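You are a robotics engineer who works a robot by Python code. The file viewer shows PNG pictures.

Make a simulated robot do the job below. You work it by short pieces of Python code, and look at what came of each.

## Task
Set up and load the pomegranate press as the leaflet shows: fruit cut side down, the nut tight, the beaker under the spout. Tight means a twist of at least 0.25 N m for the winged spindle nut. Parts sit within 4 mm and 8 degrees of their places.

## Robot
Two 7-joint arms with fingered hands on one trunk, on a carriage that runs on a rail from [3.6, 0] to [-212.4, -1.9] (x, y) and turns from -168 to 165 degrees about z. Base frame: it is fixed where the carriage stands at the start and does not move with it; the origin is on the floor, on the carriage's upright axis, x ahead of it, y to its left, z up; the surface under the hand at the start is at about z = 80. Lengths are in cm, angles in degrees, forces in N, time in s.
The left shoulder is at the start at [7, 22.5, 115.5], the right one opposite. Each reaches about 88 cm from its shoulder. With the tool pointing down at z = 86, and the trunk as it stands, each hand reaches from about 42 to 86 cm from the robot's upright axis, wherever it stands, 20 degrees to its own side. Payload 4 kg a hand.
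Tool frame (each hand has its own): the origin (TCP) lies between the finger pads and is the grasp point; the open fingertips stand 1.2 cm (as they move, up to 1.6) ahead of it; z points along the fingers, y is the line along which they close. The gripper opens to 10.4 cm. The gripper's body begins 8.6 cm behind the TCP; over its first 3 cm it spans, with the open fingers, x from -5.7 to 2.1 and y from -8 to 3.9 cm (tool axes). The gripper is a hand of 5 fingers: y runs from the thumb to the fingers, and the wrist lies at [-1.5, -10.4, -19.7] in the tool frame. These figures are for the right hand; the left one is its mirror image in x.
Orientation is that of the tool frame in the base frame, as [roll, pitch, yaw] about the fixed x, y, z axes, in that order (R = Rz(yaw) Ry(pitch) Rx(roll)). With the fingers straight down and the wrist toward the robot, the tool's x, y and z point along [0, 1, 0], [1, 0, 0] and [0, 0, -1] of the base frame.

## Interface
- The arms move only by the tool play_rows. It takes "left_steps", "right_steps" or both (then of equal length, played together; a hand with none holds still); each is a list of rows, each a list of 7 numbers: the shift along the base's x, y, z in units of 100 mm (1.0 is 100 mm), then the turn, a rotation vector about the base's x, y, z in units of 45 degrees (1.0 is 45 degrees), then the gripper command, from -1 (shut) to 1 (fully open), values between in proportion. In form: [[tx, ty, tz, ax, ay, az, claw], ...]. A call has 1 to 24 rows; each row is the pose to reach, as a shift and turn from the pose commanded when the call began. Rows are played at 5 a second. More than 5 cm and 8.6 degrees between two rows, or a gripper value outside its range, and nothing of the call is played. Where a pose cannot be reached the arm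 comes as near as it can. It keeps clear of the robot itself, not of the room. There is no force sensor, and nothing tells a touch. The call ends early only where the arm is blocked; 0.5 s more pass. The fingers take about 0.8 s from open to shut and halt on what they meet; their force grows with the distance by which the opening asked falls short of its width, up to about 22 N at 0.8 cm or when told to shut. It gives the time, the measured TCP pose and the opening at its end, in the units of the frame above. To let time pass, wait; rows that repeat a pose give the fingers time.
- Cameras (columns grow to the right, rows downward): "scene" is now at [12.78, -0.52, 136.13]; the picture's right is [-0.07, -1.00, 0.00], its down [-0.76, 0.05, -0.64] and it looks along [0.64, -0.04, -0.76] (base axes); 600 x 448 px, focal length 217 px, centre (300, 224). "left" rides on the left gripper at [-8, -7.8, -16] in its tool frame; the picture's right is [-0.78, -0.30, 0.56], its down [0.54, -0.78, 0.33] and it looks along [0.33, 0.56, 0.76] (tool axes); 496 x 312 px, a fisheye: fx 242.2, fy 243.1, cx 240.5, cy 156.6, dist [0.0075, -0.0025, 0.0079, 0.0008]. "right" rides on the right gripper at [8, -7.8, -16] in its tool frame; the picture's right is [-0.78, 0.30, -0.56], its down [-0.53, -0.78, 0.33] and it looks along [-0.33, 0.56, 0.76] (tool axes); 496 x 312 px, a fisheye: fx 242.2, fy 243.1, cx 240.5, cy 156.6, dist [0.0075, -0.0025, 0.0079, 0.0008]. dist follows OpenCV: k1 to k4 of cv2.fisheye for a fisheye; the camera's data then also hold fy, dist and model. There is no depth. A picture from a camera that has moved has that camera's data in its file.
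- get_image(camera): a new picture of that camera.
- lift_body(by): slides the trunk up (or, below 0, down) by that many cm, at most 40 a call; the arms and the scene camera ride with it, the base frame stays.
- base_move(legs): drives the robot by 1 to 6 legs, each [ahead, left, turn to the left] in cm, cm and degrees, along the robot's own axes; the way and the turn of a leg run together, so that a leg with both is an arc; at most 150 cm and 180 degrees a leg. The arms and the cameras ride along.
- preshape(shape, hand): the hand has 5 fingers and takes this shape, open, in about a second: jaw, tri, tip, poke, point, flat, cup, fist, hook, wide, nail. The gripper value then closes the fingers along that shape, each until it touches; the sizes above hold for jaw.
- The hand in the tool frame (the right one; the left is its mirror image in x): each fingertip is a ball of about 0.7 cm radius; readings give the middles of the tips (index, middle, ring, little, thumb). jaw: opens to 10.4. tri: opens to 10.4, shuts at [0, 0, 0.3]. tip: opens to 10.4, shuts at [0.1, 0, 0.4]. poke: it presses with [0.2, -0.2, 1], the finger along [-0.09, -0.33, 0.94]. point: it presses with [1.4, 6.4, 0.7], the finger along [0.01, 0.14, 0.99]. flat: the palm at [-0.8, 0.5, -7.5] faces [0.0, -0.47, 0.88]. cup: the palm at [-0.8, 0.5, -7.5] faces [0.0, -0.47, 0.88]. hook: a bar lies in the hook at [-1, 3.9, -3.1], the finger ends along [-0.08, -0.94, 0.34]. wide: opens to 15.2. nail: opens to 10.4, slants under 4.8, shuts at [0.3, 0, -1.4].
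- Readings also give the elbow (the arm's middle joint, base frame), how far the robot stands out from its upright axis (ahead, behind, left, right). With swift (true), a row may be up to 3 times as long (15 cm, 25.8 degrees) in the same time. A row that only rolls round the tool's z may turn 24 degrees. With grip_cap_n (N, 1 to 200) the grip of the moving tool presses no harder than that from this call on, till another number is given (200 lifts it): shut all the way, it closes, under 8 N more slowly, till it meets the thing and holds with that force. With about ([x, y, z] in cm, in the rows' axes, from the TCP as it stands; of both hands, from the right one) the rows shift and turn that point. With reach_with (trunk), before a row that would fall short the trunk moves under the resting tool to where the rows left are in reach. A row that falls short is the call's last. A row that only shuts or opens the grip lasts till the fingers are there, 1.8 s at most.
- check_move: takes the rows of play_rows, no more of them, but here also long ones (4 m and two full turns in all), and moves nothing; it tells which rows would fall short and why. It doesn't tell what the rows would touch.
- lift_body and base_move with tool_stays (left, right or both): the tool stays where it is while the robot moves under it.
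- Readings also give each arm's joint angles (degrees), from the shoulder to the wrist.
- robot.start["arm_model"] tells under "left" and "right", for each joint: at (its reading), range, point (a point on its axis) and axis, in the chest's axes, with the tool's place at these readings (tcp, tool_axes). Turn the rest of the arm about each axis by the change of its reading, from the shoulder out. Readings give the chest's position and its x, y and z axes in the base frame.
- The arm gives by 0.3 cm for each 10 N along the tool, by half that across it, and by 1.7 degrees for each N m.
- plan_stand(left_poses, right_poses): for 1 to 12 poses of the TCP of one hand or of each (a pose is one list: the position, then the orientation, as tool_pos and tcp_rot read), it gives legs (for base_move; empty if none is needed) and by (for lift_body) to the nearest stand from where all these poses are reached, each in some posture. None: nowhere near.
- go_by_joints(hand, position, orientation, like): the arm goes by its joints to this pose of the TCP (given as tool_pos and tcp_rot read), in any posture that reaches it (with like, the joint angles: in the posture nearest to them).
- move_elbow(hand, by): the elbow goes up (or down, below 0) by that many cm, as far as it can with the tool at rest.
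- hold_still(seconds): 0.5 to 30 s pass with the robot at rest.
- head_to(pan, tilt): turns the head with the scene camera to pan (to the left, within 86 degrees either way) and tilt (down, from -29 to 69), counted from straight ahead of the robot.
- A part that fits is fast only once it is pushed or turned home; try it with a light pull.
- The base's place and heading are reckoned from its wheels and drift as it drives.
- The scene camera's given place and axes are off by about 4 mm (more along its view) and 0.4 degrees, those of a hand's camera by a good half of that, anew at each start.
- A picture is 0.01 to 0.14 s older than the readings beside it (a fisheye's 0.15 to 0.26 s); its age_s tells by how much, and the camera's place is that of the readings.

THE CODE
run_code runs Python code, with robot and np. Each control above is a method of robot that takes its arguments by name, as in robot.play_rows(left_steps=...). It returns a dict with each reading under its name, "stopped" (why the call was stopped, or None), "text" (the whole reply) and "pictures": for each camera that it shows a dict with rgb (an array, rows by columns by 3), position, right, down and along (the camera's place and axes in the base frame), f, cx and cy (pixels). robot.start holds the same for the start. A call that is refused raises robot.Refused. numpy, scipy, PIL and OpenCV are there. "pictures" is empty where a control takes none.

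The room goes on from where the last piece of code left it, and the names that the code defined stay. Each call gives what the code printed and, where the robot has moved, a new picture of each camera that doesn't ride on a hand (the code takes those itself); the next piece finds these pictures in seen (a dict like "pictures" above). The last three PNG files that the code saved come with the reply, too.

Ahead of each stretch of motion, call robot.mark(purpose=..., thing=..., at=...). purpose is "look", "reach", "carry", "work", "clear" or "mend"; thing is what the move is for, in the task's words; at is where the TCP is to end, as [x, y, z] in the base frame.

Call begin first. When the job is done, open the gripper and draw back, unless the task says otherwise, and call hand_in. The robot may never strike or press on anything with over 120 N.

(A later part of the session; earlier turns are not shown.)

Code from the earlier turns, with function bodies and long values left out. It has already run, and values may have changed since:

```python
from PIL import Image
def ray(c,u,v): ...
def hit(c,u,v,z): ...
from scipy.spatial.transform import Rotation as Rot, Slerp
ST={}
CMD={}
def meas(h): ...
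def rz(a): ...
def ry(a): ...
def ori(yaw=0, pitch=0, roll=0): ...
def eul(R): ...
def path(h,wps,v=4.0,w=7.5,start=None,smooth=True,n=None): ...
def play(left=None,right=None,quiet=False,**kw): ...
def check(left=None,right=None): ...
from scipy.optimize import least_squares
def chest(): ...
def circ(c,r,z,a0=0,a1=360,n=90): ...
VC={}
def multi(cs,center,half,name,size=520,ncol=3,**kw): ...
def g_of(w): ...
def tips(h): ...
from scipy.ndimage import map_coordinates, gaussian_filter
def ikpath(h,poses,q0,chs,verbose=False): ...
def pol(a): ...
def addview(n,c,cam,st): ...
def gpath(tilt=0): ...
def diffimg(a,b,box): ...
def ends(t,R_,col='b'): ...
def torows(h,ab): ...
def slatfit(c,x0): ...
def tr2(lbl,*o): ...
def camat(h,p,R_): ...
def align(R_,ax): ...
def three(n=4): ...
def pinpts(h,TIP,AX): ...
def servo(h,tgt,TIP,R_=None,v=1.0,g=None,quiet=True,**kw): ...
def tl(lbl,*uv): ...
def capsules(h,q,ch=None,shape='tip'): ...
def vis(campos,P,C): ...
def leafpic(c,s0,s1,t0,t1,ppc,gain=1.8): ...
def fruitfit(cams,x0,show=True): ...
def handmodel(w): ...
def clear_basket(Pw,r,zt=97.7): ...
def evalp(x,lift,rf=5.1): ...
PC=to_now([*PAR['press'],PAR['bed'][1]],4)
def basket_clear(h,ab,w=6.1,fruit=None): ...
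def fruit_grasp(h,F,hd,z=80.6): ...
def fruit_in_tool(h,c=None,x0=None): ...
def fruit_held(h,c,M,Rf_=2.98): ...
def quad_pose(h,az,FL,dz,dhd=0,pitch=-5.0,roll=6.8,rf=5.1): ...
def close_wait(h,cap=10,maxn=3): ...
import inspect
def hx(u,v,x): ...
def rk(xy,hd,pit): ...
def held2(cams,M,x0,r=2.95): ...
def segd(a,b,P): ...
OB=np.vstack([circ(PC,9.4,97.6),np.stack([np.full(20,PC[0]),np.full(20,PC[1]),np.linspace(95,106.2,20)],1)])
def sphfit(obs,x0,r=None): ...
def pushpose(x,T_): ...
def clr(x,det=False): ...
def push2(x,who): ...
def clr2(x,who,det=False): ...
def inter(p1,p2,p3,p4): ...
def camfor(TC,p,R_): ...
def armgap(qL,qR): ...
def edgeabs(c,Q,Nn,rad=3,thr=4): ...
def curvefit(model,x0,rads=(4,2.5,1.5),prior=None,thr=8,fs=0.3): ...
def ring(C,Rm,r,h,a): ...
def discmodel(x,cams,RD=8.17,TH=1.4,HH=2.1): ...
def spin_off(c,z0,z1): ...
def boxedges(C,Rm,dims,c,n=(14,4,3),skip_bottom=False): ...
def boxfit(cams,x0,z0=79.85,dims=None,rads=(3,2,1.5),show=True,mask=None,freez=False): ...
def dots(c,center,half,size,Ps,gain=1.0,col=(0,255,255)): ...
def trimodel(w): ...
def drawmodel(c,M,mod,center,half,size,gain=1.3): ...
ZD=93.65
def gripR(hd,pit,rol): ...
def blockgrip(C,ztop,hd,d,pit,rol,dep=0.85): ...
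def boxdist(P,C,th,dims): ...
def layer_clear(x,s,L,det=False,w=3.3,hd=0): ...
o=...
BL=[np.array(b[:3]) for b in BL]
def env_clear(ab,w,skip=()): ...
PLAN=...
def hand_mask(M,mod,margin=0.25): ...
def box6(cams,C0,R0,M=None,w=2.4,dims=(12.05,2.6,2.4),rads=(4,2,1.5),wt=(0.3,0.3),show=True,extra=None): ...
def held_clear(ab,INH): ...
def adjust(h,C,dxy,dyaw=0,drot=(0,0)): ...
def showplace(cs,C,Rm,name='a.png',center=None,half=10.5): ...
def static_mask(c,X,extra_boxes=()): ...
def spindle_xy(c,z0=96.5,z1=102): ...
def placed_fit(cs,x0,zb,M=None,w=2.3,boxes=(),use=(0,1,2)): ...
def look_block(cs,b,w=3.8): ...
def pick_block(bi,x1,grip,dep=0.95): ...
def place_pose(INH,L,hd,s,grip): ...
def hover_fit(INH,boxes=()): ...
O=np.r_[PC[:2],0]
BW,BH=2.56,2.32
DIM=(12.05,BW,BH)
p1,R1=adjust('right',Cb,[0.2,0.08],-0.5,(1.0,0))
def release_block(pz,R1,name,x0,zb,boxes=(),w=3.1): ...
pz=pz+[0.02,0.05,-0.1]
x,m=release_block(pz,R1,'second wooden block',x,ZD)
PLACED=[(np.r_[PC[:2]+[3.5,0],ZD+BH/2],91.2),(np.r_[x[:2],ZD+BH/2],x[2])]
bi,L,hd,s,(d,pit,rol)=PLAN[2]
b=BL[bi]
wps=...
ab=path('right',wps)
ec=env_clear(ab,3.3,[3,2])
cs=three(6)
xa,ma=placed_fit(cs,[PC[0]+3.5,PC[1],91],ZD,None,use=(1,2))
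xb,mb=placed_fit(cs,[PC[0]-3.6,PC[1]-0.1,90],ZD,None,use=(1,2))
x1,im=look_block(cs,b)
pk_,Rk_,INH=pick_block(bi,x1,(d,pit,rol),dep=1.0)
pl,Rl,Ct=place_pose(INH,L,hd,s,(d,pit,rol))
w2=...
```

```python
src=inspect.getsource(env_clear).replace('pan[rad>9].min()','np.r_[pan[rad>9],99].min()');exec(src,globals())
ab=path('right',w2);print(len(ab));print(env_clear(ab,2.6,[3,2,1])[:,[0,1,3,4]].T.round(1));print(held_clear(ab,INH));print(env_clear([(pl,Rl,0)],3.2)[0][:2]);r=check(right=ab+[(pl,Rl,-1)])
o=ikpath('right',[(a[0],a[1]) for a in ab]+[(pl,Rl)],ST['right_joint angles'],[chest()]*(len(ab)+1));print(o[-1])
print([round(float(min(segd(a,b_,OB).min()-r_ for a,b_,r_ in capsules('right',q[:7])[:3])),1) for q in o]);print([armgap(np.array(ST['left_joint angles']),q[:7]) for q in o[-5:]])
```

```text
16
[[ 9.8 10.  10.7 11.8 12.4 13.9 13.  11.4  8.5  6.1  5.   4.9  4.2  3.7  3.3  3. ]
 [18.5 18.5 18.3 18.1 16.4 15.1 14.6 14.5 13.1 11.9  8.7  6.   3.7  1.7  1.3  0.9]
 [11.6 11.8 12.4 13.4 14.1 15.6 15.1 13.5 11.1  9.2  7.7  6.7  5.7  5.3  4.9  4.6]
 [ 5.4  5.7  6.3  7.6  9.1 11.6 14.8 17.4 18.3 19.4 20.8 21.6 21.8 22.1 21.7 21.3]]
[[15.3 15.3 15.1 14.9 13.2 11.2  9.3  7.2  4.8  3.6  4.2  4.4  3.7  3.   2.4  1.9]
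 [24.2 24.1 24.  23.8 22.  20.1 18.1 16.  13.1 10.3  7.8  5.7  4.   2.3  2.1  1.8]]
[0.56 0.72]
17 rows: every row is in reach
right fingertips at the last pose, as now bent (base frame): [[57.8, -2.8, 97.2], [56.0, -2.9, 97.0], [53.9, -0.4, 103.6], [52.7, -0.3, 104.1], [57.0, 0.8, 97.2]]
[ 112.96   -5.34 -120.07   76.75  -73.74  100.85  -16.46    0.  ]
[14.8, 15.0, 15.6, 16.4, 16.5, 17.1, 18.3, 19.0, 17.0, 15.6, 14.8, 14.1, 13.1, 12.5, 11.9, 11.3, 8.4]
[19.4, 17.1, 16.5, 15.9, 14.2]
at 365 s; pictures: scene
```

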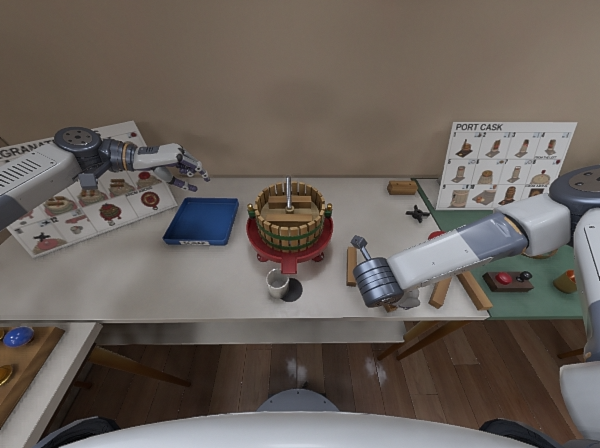

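```python
robot.mark(purpose='carry',thing='third wooden block',at=[float(v) for v in pl])
play(right=ab)
cs,M,Cb,Rb,Cb2,Rb2=hover_fit(INH,PLACED)
```

```text
TEXT: ["right joints allow a turn about the tool's z of: [210.0, -150.0]"]
right t 368.9 pos [ 56.84  -1.19 101.04] err [ 0.03  0.05 -0.02] rot err 0.2 w 2.13 J [110.7, -2.2, -110.2, 76.3, -79.6, 110.3, -16.8] elb [42.01, -19.39, 127.69]
box6 delta [  0.63   0.08   0.64 -15.22 -20.15   7.81] 0.19 31
right only [  0.51  -3.54 101.26] [-17.34 -18.92  10.95] [ 2.69 -0.02  0.02]
box6 delta [ 0.08 -0.03  0.01 -2.78 -2.75  2.22] 0.22 68
all [  0.59  -3.57 101.26] [-20.87 -20.99  14.37] [ 2.77 -0.    0.02]
spindle 0 (np.float64(-0.04769292343162558), array([ 0.69, -0.72])); spindle 1 (np.float64(-0.0810638288318638), array([-0.05,  1.  ])); spindle 2 (np.float64(-0.1392919795139997), array([0.97, 0.25]));
at 369 s; pictures: scene, a.png
```

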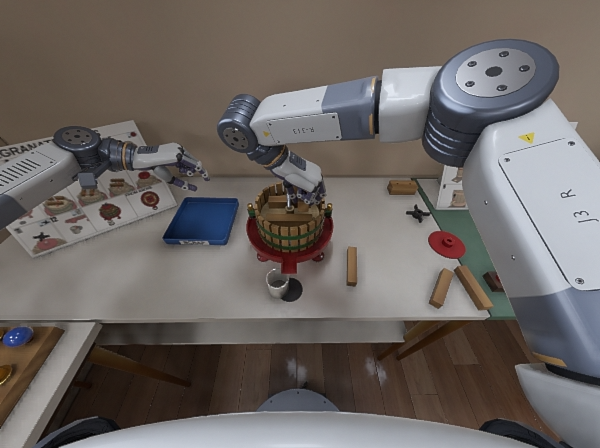

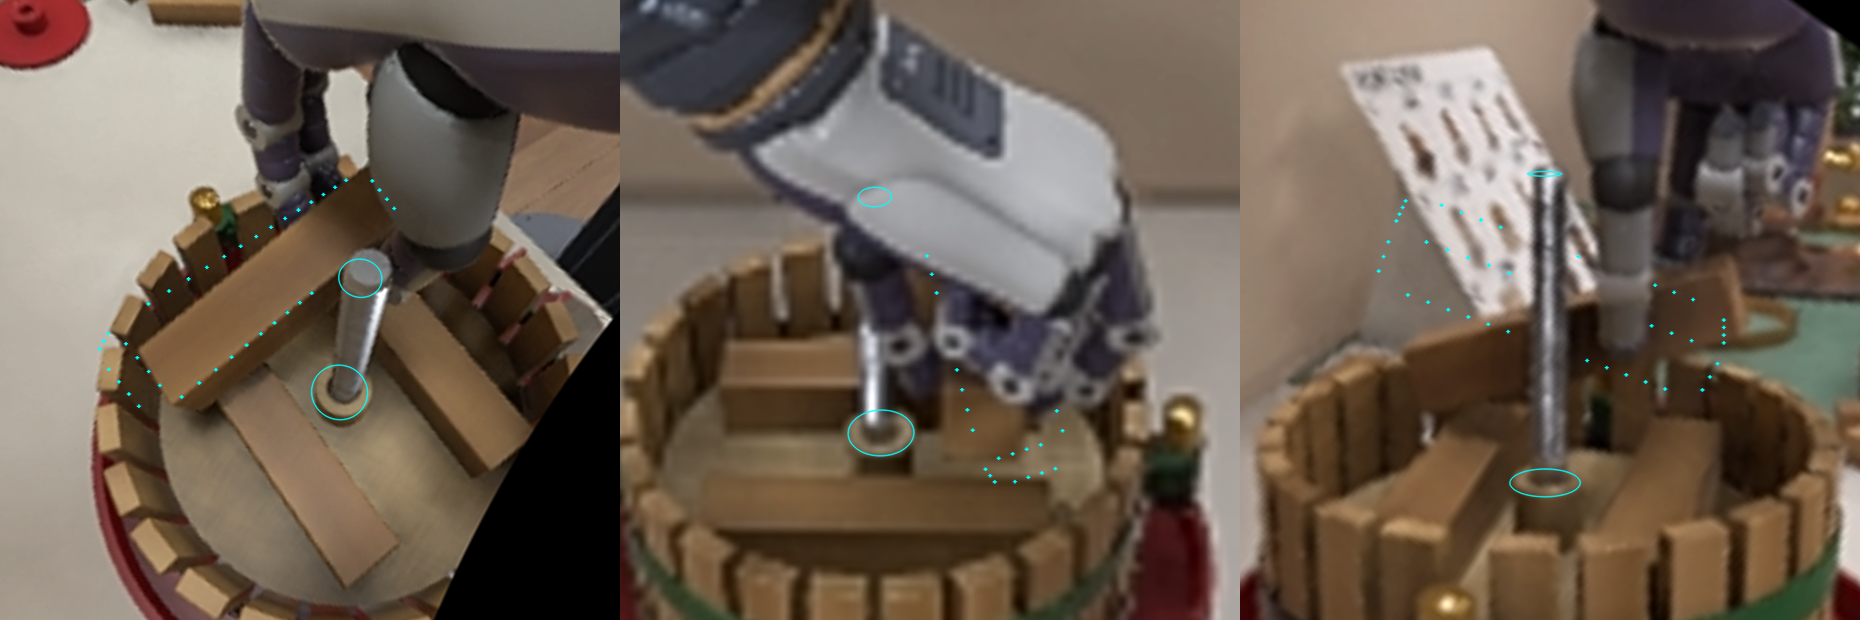

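```python
print(tips('right')-O);print((tips('right')-M[0])@M[1])
C0=M[0]+M[1]@INH[0];R0=M[1]@INH[1];piv=M[0]+M[1]@[0,0,0.35];dR=ry(15)
print(dR@[1,0,0])
ex=lambda c,X:static_mask(c,X,PLACED)
(Cb,Rb),md=box6([cs[0],cs[2]],piv+dR@(C0-piv),dR@R0,M,extra=ex,rads=(5,3,2,1.2))
print(Cb-O,eul(Rb),M[1].T@(Cb-M[0]))
Image.fromarray(np.hstack([dots(c,Cb,8,800,[P],gain=1.6) for c,P,_ in md])).save('a.png')
print('corners',(Cb+np.array([[a,b_,-1] for a in(-1,1) for b_ in(-1,1)])*np.array(DIM)/2@Rb.T)-O)
```

```text
[[ -1.39  -5.26 100.74]
 [ -2.98  -5.14 100.73]
 [ -5.19  -3.02 107.29]
 [ -6.54  -2.78 107.69]
 [ -2.14  -1.64 100.82]]
[[ 0.79  1.73  0.38]
 [-0.8   1.64  0.25]
 [-2.46 -0.41 -6.5 ]
 [-3.77 -0.62 -7.02]
 [-0.03 -1.87  0.21]]
[ 0.97  0.   -0.26]
box6 delta [ 0.11  0.21  0.1   1.61  7.53 -2.93] 0.23 75
[ -0.1   -3.42 100.2 ] [ 1.46 22.36 -2.36] [ 1.99 -0.14  1.02]
corners [[ -6.17  -4.42 101.39]
 [ -6.04  -1.86 101.45]
 [  4.97  -4.88  96.81]
 [  5.1   -2.32  96.87]]
at 369 s; pictures: a.png
```

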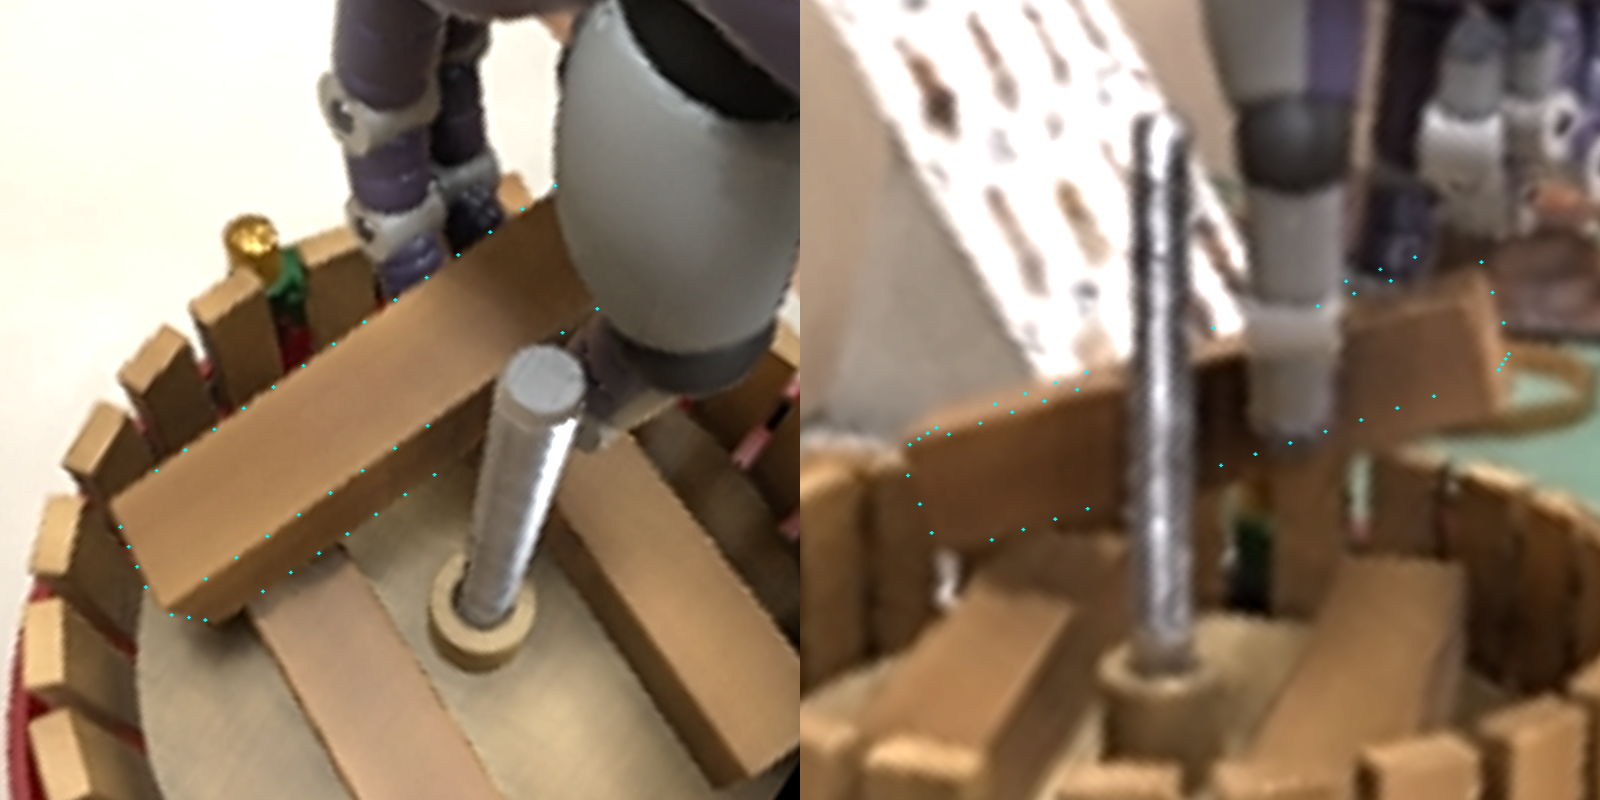

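```python
p0,R1=CMD['right']
pa=np.r_[p0[:2]+[0.22,-0.08],p0[2]-1.0];pz=np.r_[pl[:2]+[0.02,-0.12],pl[2]+0.35]
play(right=path('right',[(pa,R1,-1,0.5),(pz,R1,-1,0.36)]))
cs=three(6);M=meas('right');print(tips('right')-O)
(Cb,Rb),md=box6([cs[0],cs[2]],np.r_[PC[:2]+[-0.05,-3.55],ZD+1.5*BH+0.2],ry(2.5),M,extra=ex,rads=(5,3,2,1.2))
print(Cb-O,eul(Rb),M[1].T@(Cb-M[0]))
U=np.array([[a,b_,1] for a in np.linspace(-1,1,9) for b_ in(-1,1)])*np.array(DIM)/2
old=[C+U@rz(t).T for C,t in PLACED]
Image.fromarray(np.hstack([dots(c,np.r_[PC[:2]+[0,-1],97],9.5,800,[P]+old,gain=1.5) for c,P,_ in md])).save('a.png')
```

```text
TEXT: ["right joints allow a turn about the tool's z of: [210.0, -150.0]"]
right t 371.1 pos [56.92 -1.15 98.03] err [-0.01  0.11  0.12] rot err 0.5 w 2.17 J [105.9, -1.7, -108.9, 76.7, -84.0, 110.5, -15.0] elb [42.96, -19.89, 124.47]
[[ -1.34  -5.09  97.73]
 [ -2.9   -5.1   97.72]
 [ -5.12  -2.95 104.28]
 [ -6.47  -2.71 104.67]
 [ -2.06  -1.6   97.81]]
box6 delta [ 0.05  0.01  0.26  0.95 -3.29  0.43] 0.21 78
[-0.   -3.54 97.59] [ 0.94 -0.79  0.44] [2.04 0.01 0.63]
at 371 s; pictures: scene, a.png
```

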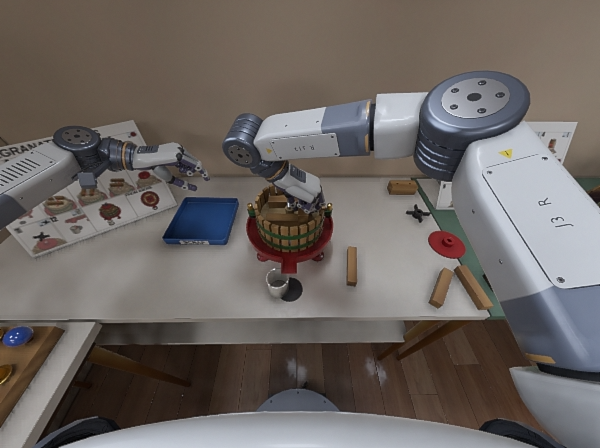

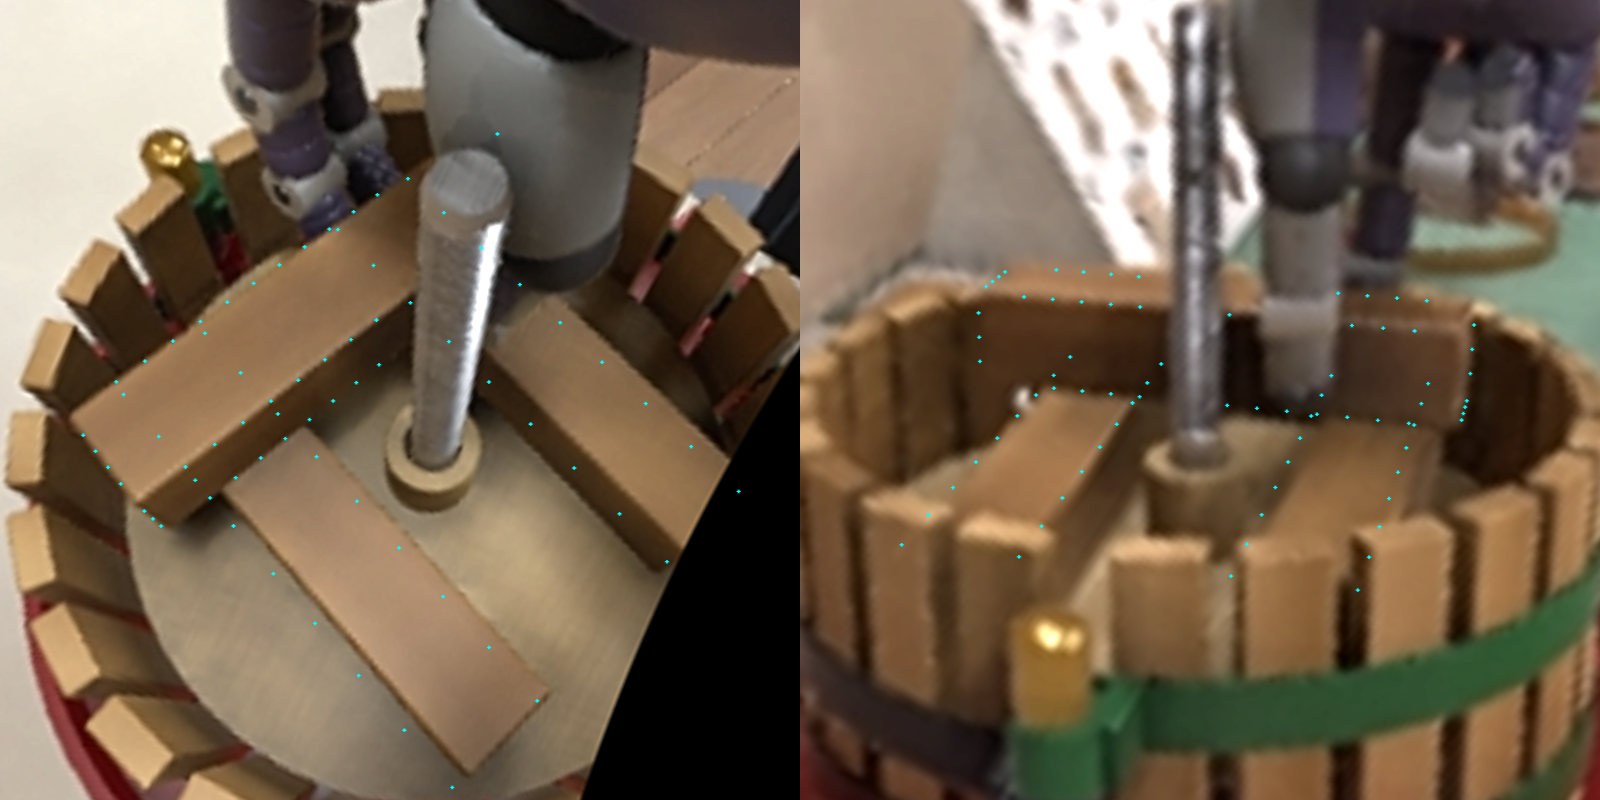

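```python
def ringfit(c,C,r,z,a=np.arange(0,360,12.),rads=(5,2.5,1.5),mask=None):
    P0,T0=ring(np.r_[C[:2],z],np.eye(3),r,0,a)
    k=mask(c,P0) if mask else np.ones(len(a),bool)
    x,e,n=curvefit(lambda x:[(c,ring(np.r_[x[:2],z],np.eye(3),r,0,a[k])[0],T0[k])],C[:2],rads,thr=5);return x,e,n
BOX=PLACED+[(Cb,0)]
print('spindle top',ringfit(cs[0],PC,0.53,106.15)[0]-PC[:2])
multi([cs[0]],np.r_[PC[:2],96],7,'b.png',size=900,gain=1.5)
for x0 in ([PC[0]+3.3,PC[1],91],[PC[0]-3.8,PC[1],90]):
    placed_fit(cs,x0,ZD,M,boxes=[(Cb,0)])
```

```text
spindle top [-0.02  0.13]
0 block [3.07 0.02] 91.6 n 28 spindle off -0.06 [ 0.68 -0.73]
1 block [3.38 0.05] 89.5 n 24 spindle off -0.07 [-0.05  1.  ]
2 block [3.38 0.42] 93.0 n 24 spindle off -0.15 [0.97 0.25]
joint [3.25 0.02] 91.5
0 block [-4.07  4.06] 86.0 n 30 spindle off -0.06 [ 0.68 -0.73]
1 block [-3.71  0.03] 88.7 n 27 spindle off -0.07 [-0.05  1.  ]
2 block [-3.95 -1.21] 89.7 n 14 spindle off -0.15 [0.97 0.25]
joint [-4.02 -0.01] 90.8
at 371 s; pictures: b.png
```

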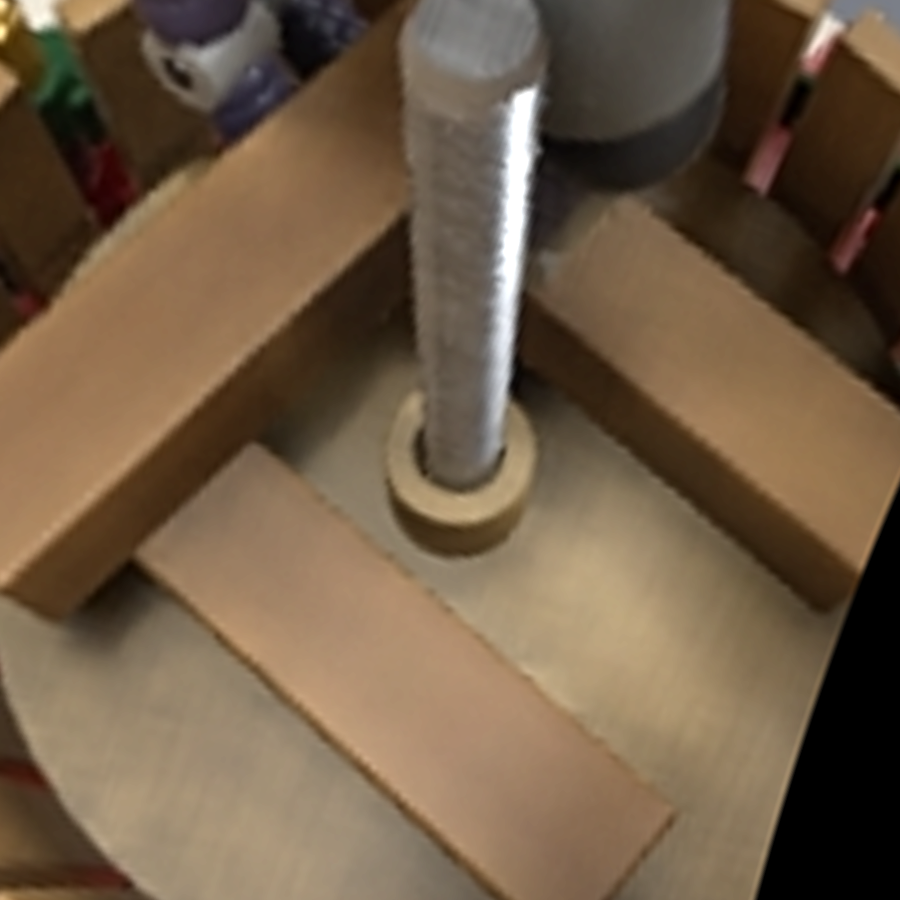

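```python
va=VC['b.png'][0];print(va['position']-O)
for z in (95.97,96.2):
    print('z',z)
    for nm,pts in (('hub',[(386,460),(537,455),(460,526)]),('far inner',[(255,443),(678,817)]),('far outer',[(137,553),(500,897)]),('near inner',[(535,287),(860,570)]),('near outer',[(640,198),(900,412)])):
        print(nm,[(hit(va,*p,z-(0.2 if nm=='hub' else 0))-O)[:2].round(2).tolist() for p in pts])
print('near inner bottom',[(hit(va,*p,93.65)-O)[:2].round(2).tolist() for p in ((530,365),(822,610))])
print('hub bottom',(hit(va,460,554,93.65)-O))
multi([cs[2],cs[1]],np.r_[PC[:2]+[0,1],96.5],7,'a.png',size=800,gain=1.5,curves=[np.array([[sx*3.6+e*1.28,y,95.97] for y in(-2.3,6)])+O for sx in(1,-1) for e in(1,-1)]+[circ(PC,1.18,95.75)])
```

```text
[  4.59   4.31 114.75]
z 95.97
hub [[0.75, -0.67], [-0.93, 1.0], [0.74, 0.91]]
far inner [[1.99, -2.31], [1.79, 6.12]]
far outer [[4.44, -2.34], [4.31, 5.0]]
near inner [[-3.0, -0.91], [-2.85, 5.82]]
near outer [[-5.41, -0.73], [-5.31, 4.73]]
z 96.2
hub [[0.8, -0.61], [-0.86, 1.04], [0.79, 0.95]]
far inner [[2.02, -2.22], [1.82, 6.09]]
far outer [[4.44, -2.26], [4.31, 4.99]]
near inner [[-2.9, -0.85], [-2.76, 5.8]]
near outer [[-5.29, -0.67], [-5.19, 4.72]]
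near inner bottom [[-2.73, -0.59], [-2.78, 5.96]]
hub bottom [ 0.67  0.86 93.65]
at 371 s; pictures: a.png
```

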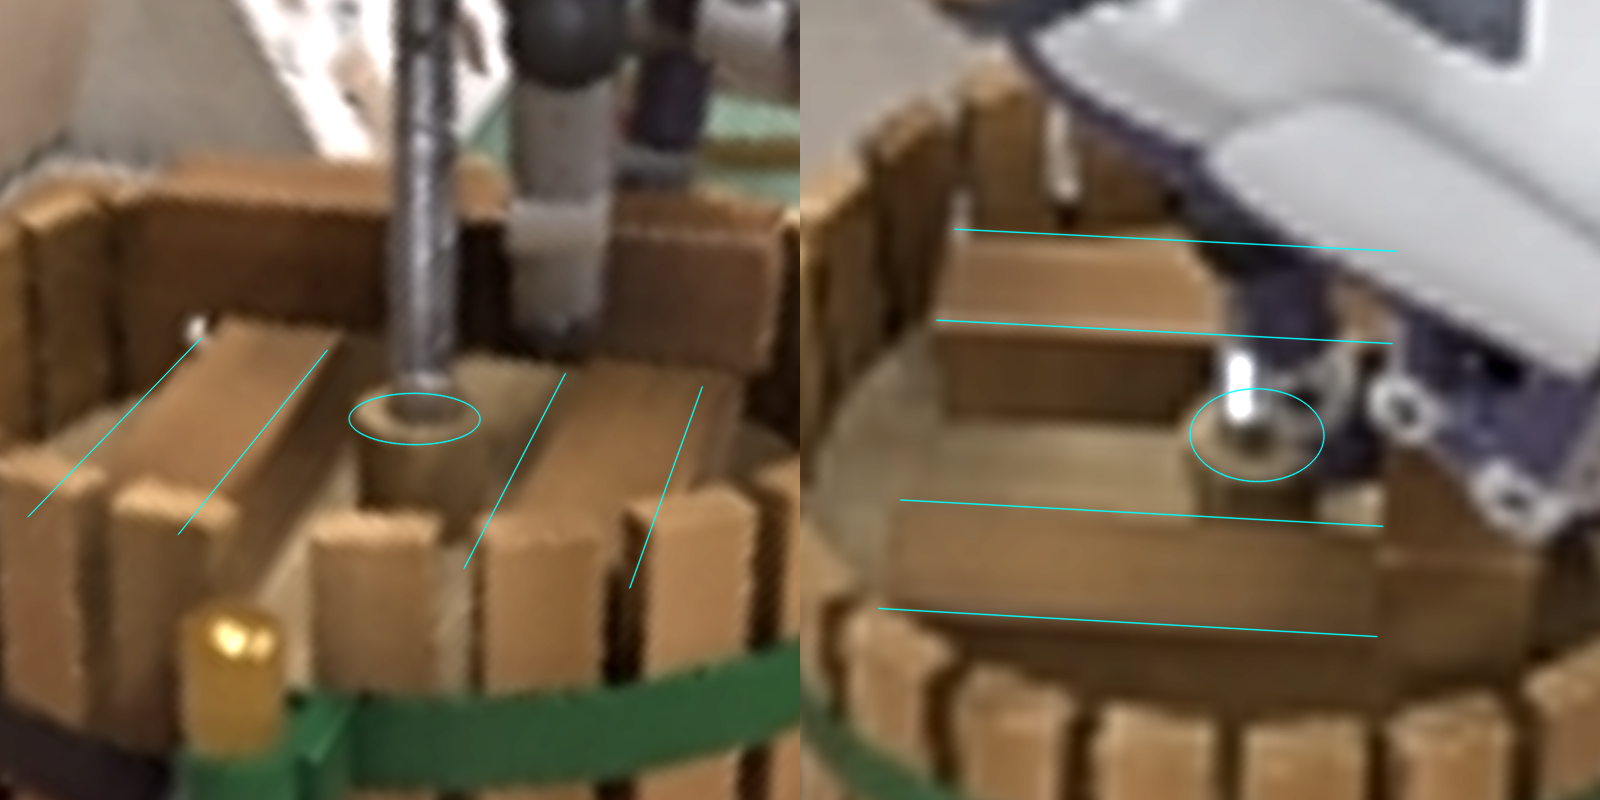

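```python
cs=three(24)
def sharp(c,amt=0.8,sig=1.0):
    d=dict(c);f=c['rgb'].astype(float);d['rgb']=np.clip(f+amt*(f-gaussian_filter(f,[sig,sig,0])),0,255).astype(np.uint8);return d
multi([cs[0]],np.r_[PC[:2]+[0.5,1.5],96],8.5,'a.png',size=1200,gain=1.6)
multi([cs[2]],np.r_[PC[:2]+[0,0],97.5],7,'b.png',size=1200,gain=1.9)
multi([cs[1]],np.r_[PC[:2]+[0,0.5],96],7.5,'c.png',size=1200,gain=1.9)
```

```text
at 371 s; pictures: a.png, b.png, c.png
```

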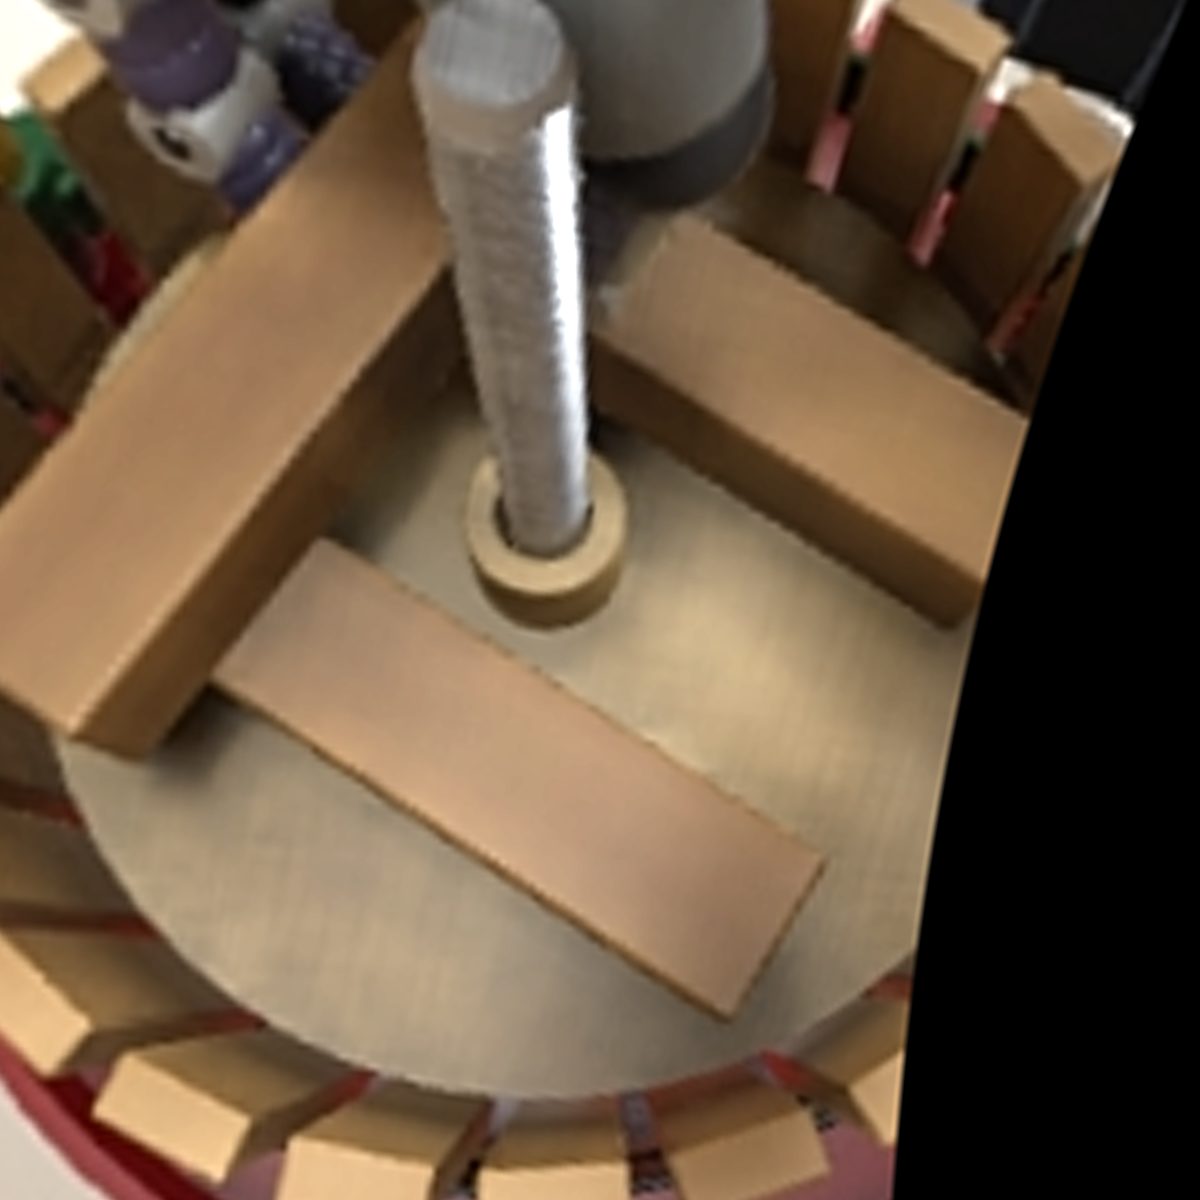

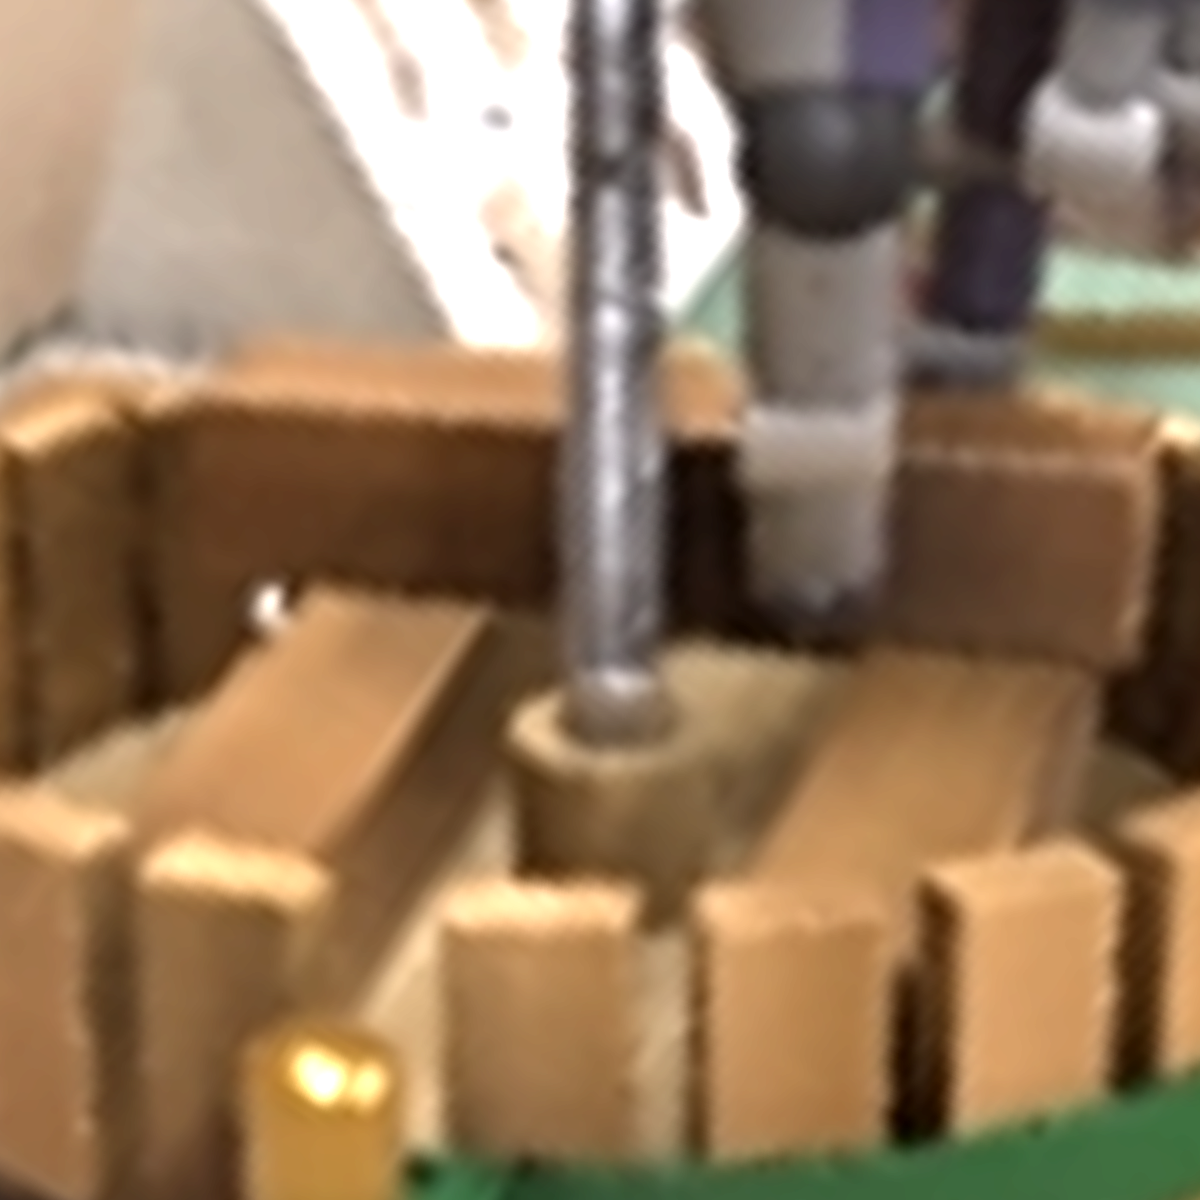

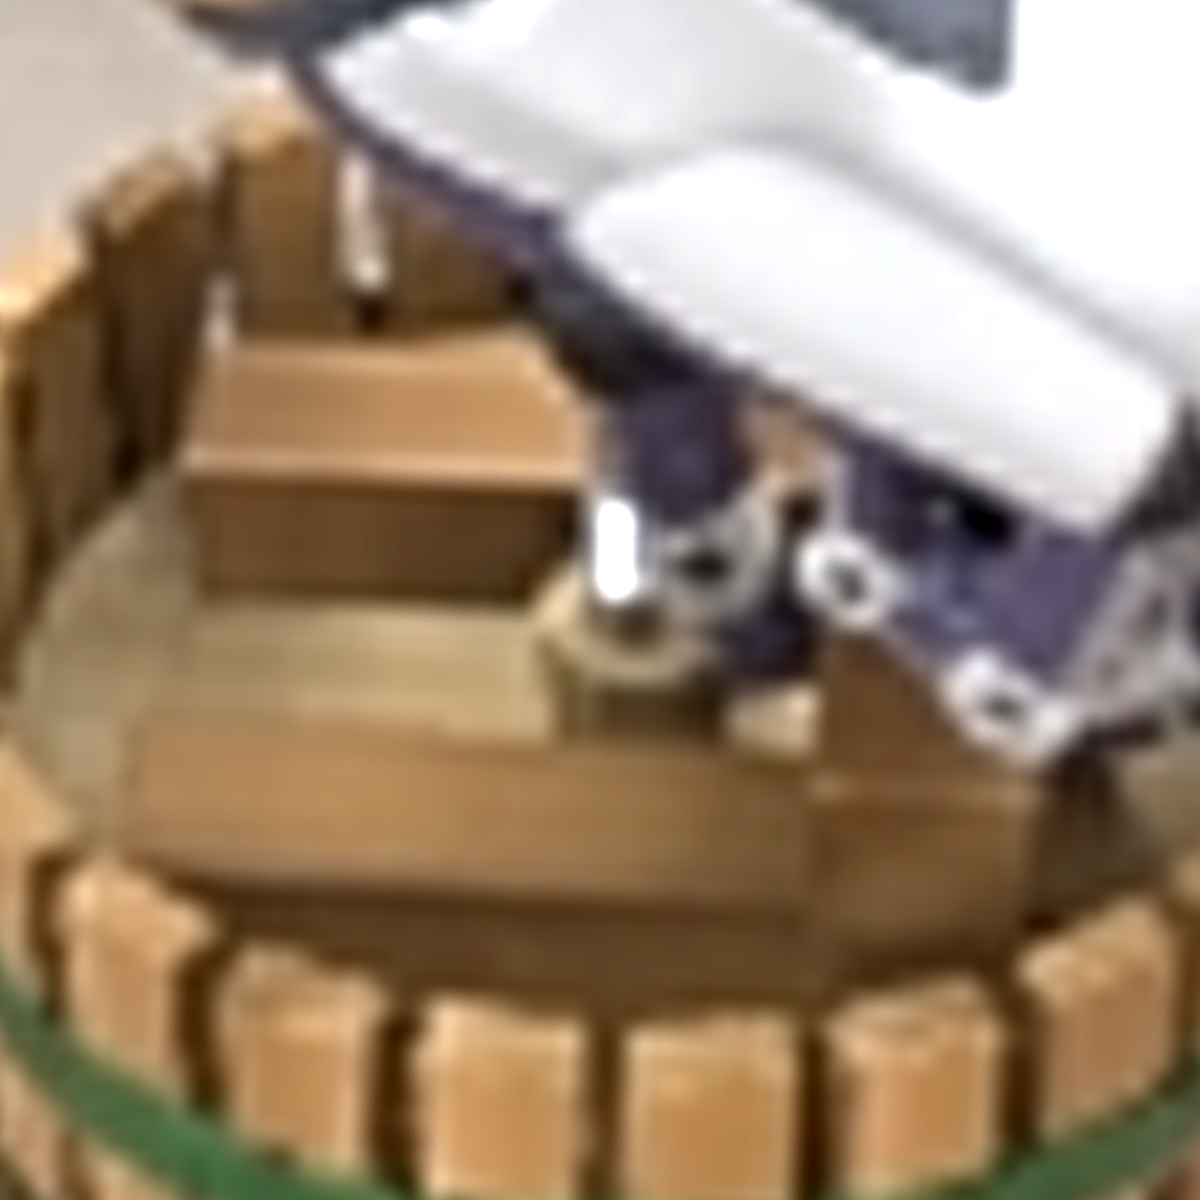

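```python
VA,VB,VCs=VC['a.png'][0],VC['b.png'][0],VC['c.png'][0]
# block frame: x along length; sides s=+1/-1 (local y), top/bottom t; ends e
OBS=[]
def E(v,b,s,t,pts): OBS.extend((v,'edge',b,s,t,p) for p in pts)
def K(v,b,e,s,t,p): OBS.append((v,'corner',b,s,t,p,e))
def RG(v,name,pts): OBS.extend((v,'ring',name,0,0,p) for p in pts)
def SP(v,pts): OBS.extend((v,'spin',0,0,0,p) for p in pts)
# far/near blocks: yaw 90 -> local +x = world +y, local +y = world -x
E(0,0,1,1,[(325,538),(575,697)]);K(0,0,1,1,1,(826,860));E(0,0,-1,1,[(215,678),(470,843)]);K(0,0,1,-1,1,(730,1014))
E(0,1,-1,1,[(598,335),(980,582)]);E(0,1,1,1,[(705,220),(1022,420)]);E(0,1,-1,-1,[(610,418)]);K(0,1,1,-1,-1,(950,627))
E(0,2,1,1,[(445,268)]);K(0,2,1,1,1,(72,736));K(0,2,1,1,-1,(150,757));E(0,2,1,-1,[(325,538),(215,678)]);E(0,2,-1,1,[(0,508),(415,20)])
RG(0,'hubtop',[(465,520),(629,505),(548,594),(490,573),(605,570),(485,462),(600,455)]);RG(0,'hubbot',[(548,628),(500,610),(600,607)])
RG(0,'disc',[(62,755),(130,905),(270,1025),(500,1097),(700,1077),(900,962),(110,345),(200,250)]);RG(0,'sptop',[(425,45),(565,45),(497,108)]);SP(0,[(497,470),(588,470),(455,260),(580,260)])
E(1,0,1,1,[(490,607),(315,860)]);E(1,0,-1,1,[(312,592),(150,800)]);E(1,0,1,-1,[(505,775),(360,1005)])
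E(1,1,-1,1,[(858,655),(745,875)]);E(1,1,1,1,[(1020,840)])
E(1,2,1,1,[(200,403),(550,430),(950,452)]);K(1,2,-1,1,1,(1135,458));E(1,2,1,-1,[(400,597),(750,645)]);K(1,2,-1,1,-1,(1120,667));E(1,2,-1,1,[(300,343),(520,358)])
RG(1,'hubtop',[(508,735),(612,765)]);SP(1,[(568,150),(662,150),(560,600),(662,600)])
K(2,0,1,1,1,(185,472));E(2,0,1,1,[(580,487)]);K(2,0,1,-1,1,(225,345));K(2,0,1,1,-1,(200,595));E(2,0,1,-1,[(520,602)])
K(2,1,1,-1,1,(140,708));E(2,1,-1,1,[(420,722),(780,755)]);E(2,1,1,1,[(220,885),(780,912)]);K(2,2,-1,1,1,(815,792));K(2,2,-1,-1,1,(1035,797))
RG(2,'hubtop',[(535,625),(630,682)]);RG(2,'disc',[(20,690),(60,560),(140,480)])
VS=[VA,VB,VCs];SIG=[0.03,0.06,0.08]
def bares(x,ret=False):
    zd,hh,W_,H_,L_,hx_,hy_,rs,zt,rh=x[:10];bl=x[10:19].reshape(3,3);dz,pt=x[19:21];cm=x[21:].reshape(3,6);out=[]
    for o in OBS:
        v=VS[o[0]];dR=Rot.from_rotvec(np.radians(cm[o[0],3:])).as_matrix();d=ray(v,*o[5]);d=dR@(d/np.linalg.norm(d));p=v['position']+cm[o[0],:3]-O;s=SIG[o[0]]
        if o[1] in('edge','corner'):
            k=o[2];Rm=rz(bl[k,2])@(ry(pt) if k==2 else np.eye(3));C=np.r_[bl[k,:2],zd+H_/2+(H_+dz if k==2 else 0)]
            q=C+Rm@[(o[6] if o[1]=='corner' else 0)*L_/2,o[3]*W_/2,o[4]*H_/2];nn=np.cross(Rm[:,0],d);nn/=np.linalg.norm(nn)
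            out.append((q-p)@nn/s)
            if o[1]=='corner': out.append((q-p)@np.cross(nn,d)/s)
        elif o[1]=='ring':
            r_,z_,c_={'hubtop':(rh,zd+hh,[hx_,hy_]),'hubbot':(rh,zd,[hx_,hy_]),'disc':(8.17,zd,[hx_,hy_]),'sptop':(rs-0.08,zt,[0,0])}[o[2]]
            X=p+d*(z_-p[2])/d[2];u=X[:2]-c_;t_=np.r_[-u[1],u[0],0]/np.linalg.norm(u);nn=np.cross(t_,d);nn/=np.linalg.norm(nn)
            out.append((np.r_[c_+u/np.linalg.norm(u)*r_,z_]-p)@nn/s)
        else:
            nn=np.cross([0,0,1],d);nn/=np.linalg.norm(nn);out.append((abs(p@nn)-rs)/s)
    pr=np.r_[(cm[:,:3]/0.12).ravel(),(cm[:,3:]/0.3).ravel(),(hh-2.1)/0.15,(L_-12.03)/0.06,hx_/0.1,hy_/0.1,(zd-93.7)/0.25,(zt-106.2)/0.2]
    return np.r_[out,pr]
x0=np.r_[93.7,2.1,2.5,2.4,12.03,0,0,0.53,106.2,1.18,3.3,0,91,-3.9,0,90,0,-3.6,0,0,0,np.zeros(18)]
s_=least_squares(bares,x0,loss='soft_l1');x=s_.x
print('zd,hh,W,H,L,hub,rs,zt,rh',x[:10].round(2));print(x[10:19].reshape(3,3).round(2),x[19:21].round(2));print(x[21:].reshape(3,6).round(2));print(np.median(np.abs(s_.fun)),np.abs(s_.fun).max())
print('sd',np.sqrt(np.diag(np.linalg.inv(s_.jac.T@s_.jac)))[:21].round(2))
```

```text
zd,hh,W,H,L,hub,rs,zt,rh [ 93.72   2.16   2.46   2.49  11.91   0.04   0.01   0.58 106.25   1.19]
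[[ 3.34 -0.02 91.77]
 [-3.79 -0.1  89.58]
 [ 0.17 -3.53  0.06]] [0.17 0.32]
[[ 0.18 -0.12 -0.08  0.03  0.04  0.1 ]
 [ 0.06  0.02  0.02  0.02 -0.01  0.08]
 [ 0.05  0.    0.02 -0.25 -0.04  0.18]]
0.48336141599770877 4.197399275437232
sd [0.11 0.07 0.03 0.05 0.07 0.04 0.04 0.01 0.12 0.01 0.04 0.06 0.36 0.04 0.06 0.4  0.05 0.06 0.41 0.09 0.53]
at 371 s; pictures: none, as the robot has not moved
```

```python
BW,BH,ZD=2.48,2.5,93.75;DIM=(12.0,BW,BH);BLn=12.0
PLACED=[(np.r_[PC[:2]+[3.34,0],ZD+BH/2],91.8),(np.r_[PC[:2]+[-3.79,-0.1],ZD+BH/2],89.6)]
CSb=cs
pz2=pz+[-0.22,-0.05,0.03]
play(right=[(pz+[0,0,0.25],R1,-1),(pz2+[0.05,0,0.3],R1,-1),(pz2+[0,0,0.15],R1,-1),(pz2,R1,-1)])
robot.mark(purpose='clear',thing='third wooden block',at=[float(v) for v in pz2+[0,0,4]])
play(right=[(pz2,R1,g_of(3.1))]*2,grip_cap_n=3,quiet=True);print(tips('right')[[0,1,4]]-O,ST['right_gripper_width'])
cs=three(8);M=meas('right')
def topfit(c,blocks,M=None,w=3.1,name=None,others=(),hubz=95.9):
    """blocks: list of (x,y,th,zb); right-camera fit of each block and of the hub ring, in the same picture"""
    hm=hand_mask(M,trimodel(w),0.15) if M is not None else (lambda c,X:np.ones(len(X),bool))
    allb=[(np.r_[b[0],b[1],b[3]+BH/2],b[2]) for b in blocks]+list(others);Ps=[];res=[]
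    def mk_ring(c,X):
        ok=hm(c,X);o=c['position']
        for i,p in enumerate(X):
            D=o-p;D/=np.linalg.norm(D);S=p+np.arange(0.1,15,0.1)[:,None]*D;rad=np.hypot(S[:,0]-PC[0],S[:,1]-PC[1]);bad=(rad<0.8)&(S[:,2]<106.5)
            for C_,th in allb: bad|=boxdist(S,C_,th,DIM)<0.1
            ok[i]&=not bad.any()
        return ok
    try:
        hx,e,n=ringfit(c,PC,1.19,hubz,mask=mk_ring,rads=(4,2.5,1.5));print('hub',(hx-PC[:2]).round(2),n);Ps.append(circ(hx,1.19,hubz,n=18))
    except Exception as e_: hx=PC[:2];print('hub fail')
    for i,b in enumerate(blocks):
        bx=[a for j,a in enumerate(allb) if j!=i];mk=lambda c,X:hm(c,X)&static_mask(c,X,bx)
        x,m=boxfit([c],list(np.array(b[:2])+hx-PC[:2])+[b[2]],z0=b[3],dims=DIM,mask=mk,rads=(4,2.5,1.5),show=False)
        print('block',i,'rel hub',(x[:2]-hx).round(2),round(x[2],1),len(m(x)[0][1]));Ps.append(m(x)[0][1]);res.append(np.r_[x[:2]-hx,x[2]])
    im=dots(c,np.r_[PC[:2],97],9.5,800,Ps,gain=1.5)
    if name: Image.fromarray(im).save(name)
    return res,im
ST3=[(PC[0]+3.3,PC[1],91.8,ZD),(PC[0]-3.85,PC[1]-0.1,89.6,ZD),(PC[0],PC[1]-3.6,0,ZD+BH)]
r0,i0=topfit(CSb[0],ST3,M,2.3);r1,i1=topfit(cs[0],ST3,M,3.1)
Image.fromarray(np.hstack([i0,i1])).save('a.png')
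```

```text
TEXT: ["right joints allow a turn about the tool's z of: [210.0, -150.0]"]
right t 372.0 pos [56.63 -1.24 98.07] err [-0.08  0.07  0.13] rot err 0.4 w 2.18 J [106.6, -1.7, -109.9, 77.6, -83.0, 109.4, -14.5] elb [42.77, -19.95, 125.11]
TEXT: ["right joints allow a turn about the tool's z of: [210.0, -150.0]"]
[[-1.31 -5.78 97.68]
 [-3.09 -5.64 97.65]
 [-2.11 -1.18 97.71]] 3.13
hub [-0.13  0.07] 22
block 0 rel hub [ 3.24 -0.06] 91.6 28
block 1 rel hub [-3.81 -0.03] 90.3 30
block 2 rel hub [ 0.14 -3.61] 0.3 35
hub [-0.28  0.14] 22
block 0 rel hub [ 3.26 -0.03] 91.5 28
block 1 rel hub [-3.85 -0.02] 89.7 30
block 2 rel hub [-0.06 -3.68] 1.0 31
at 374 s; pictures: scene, a.png
```

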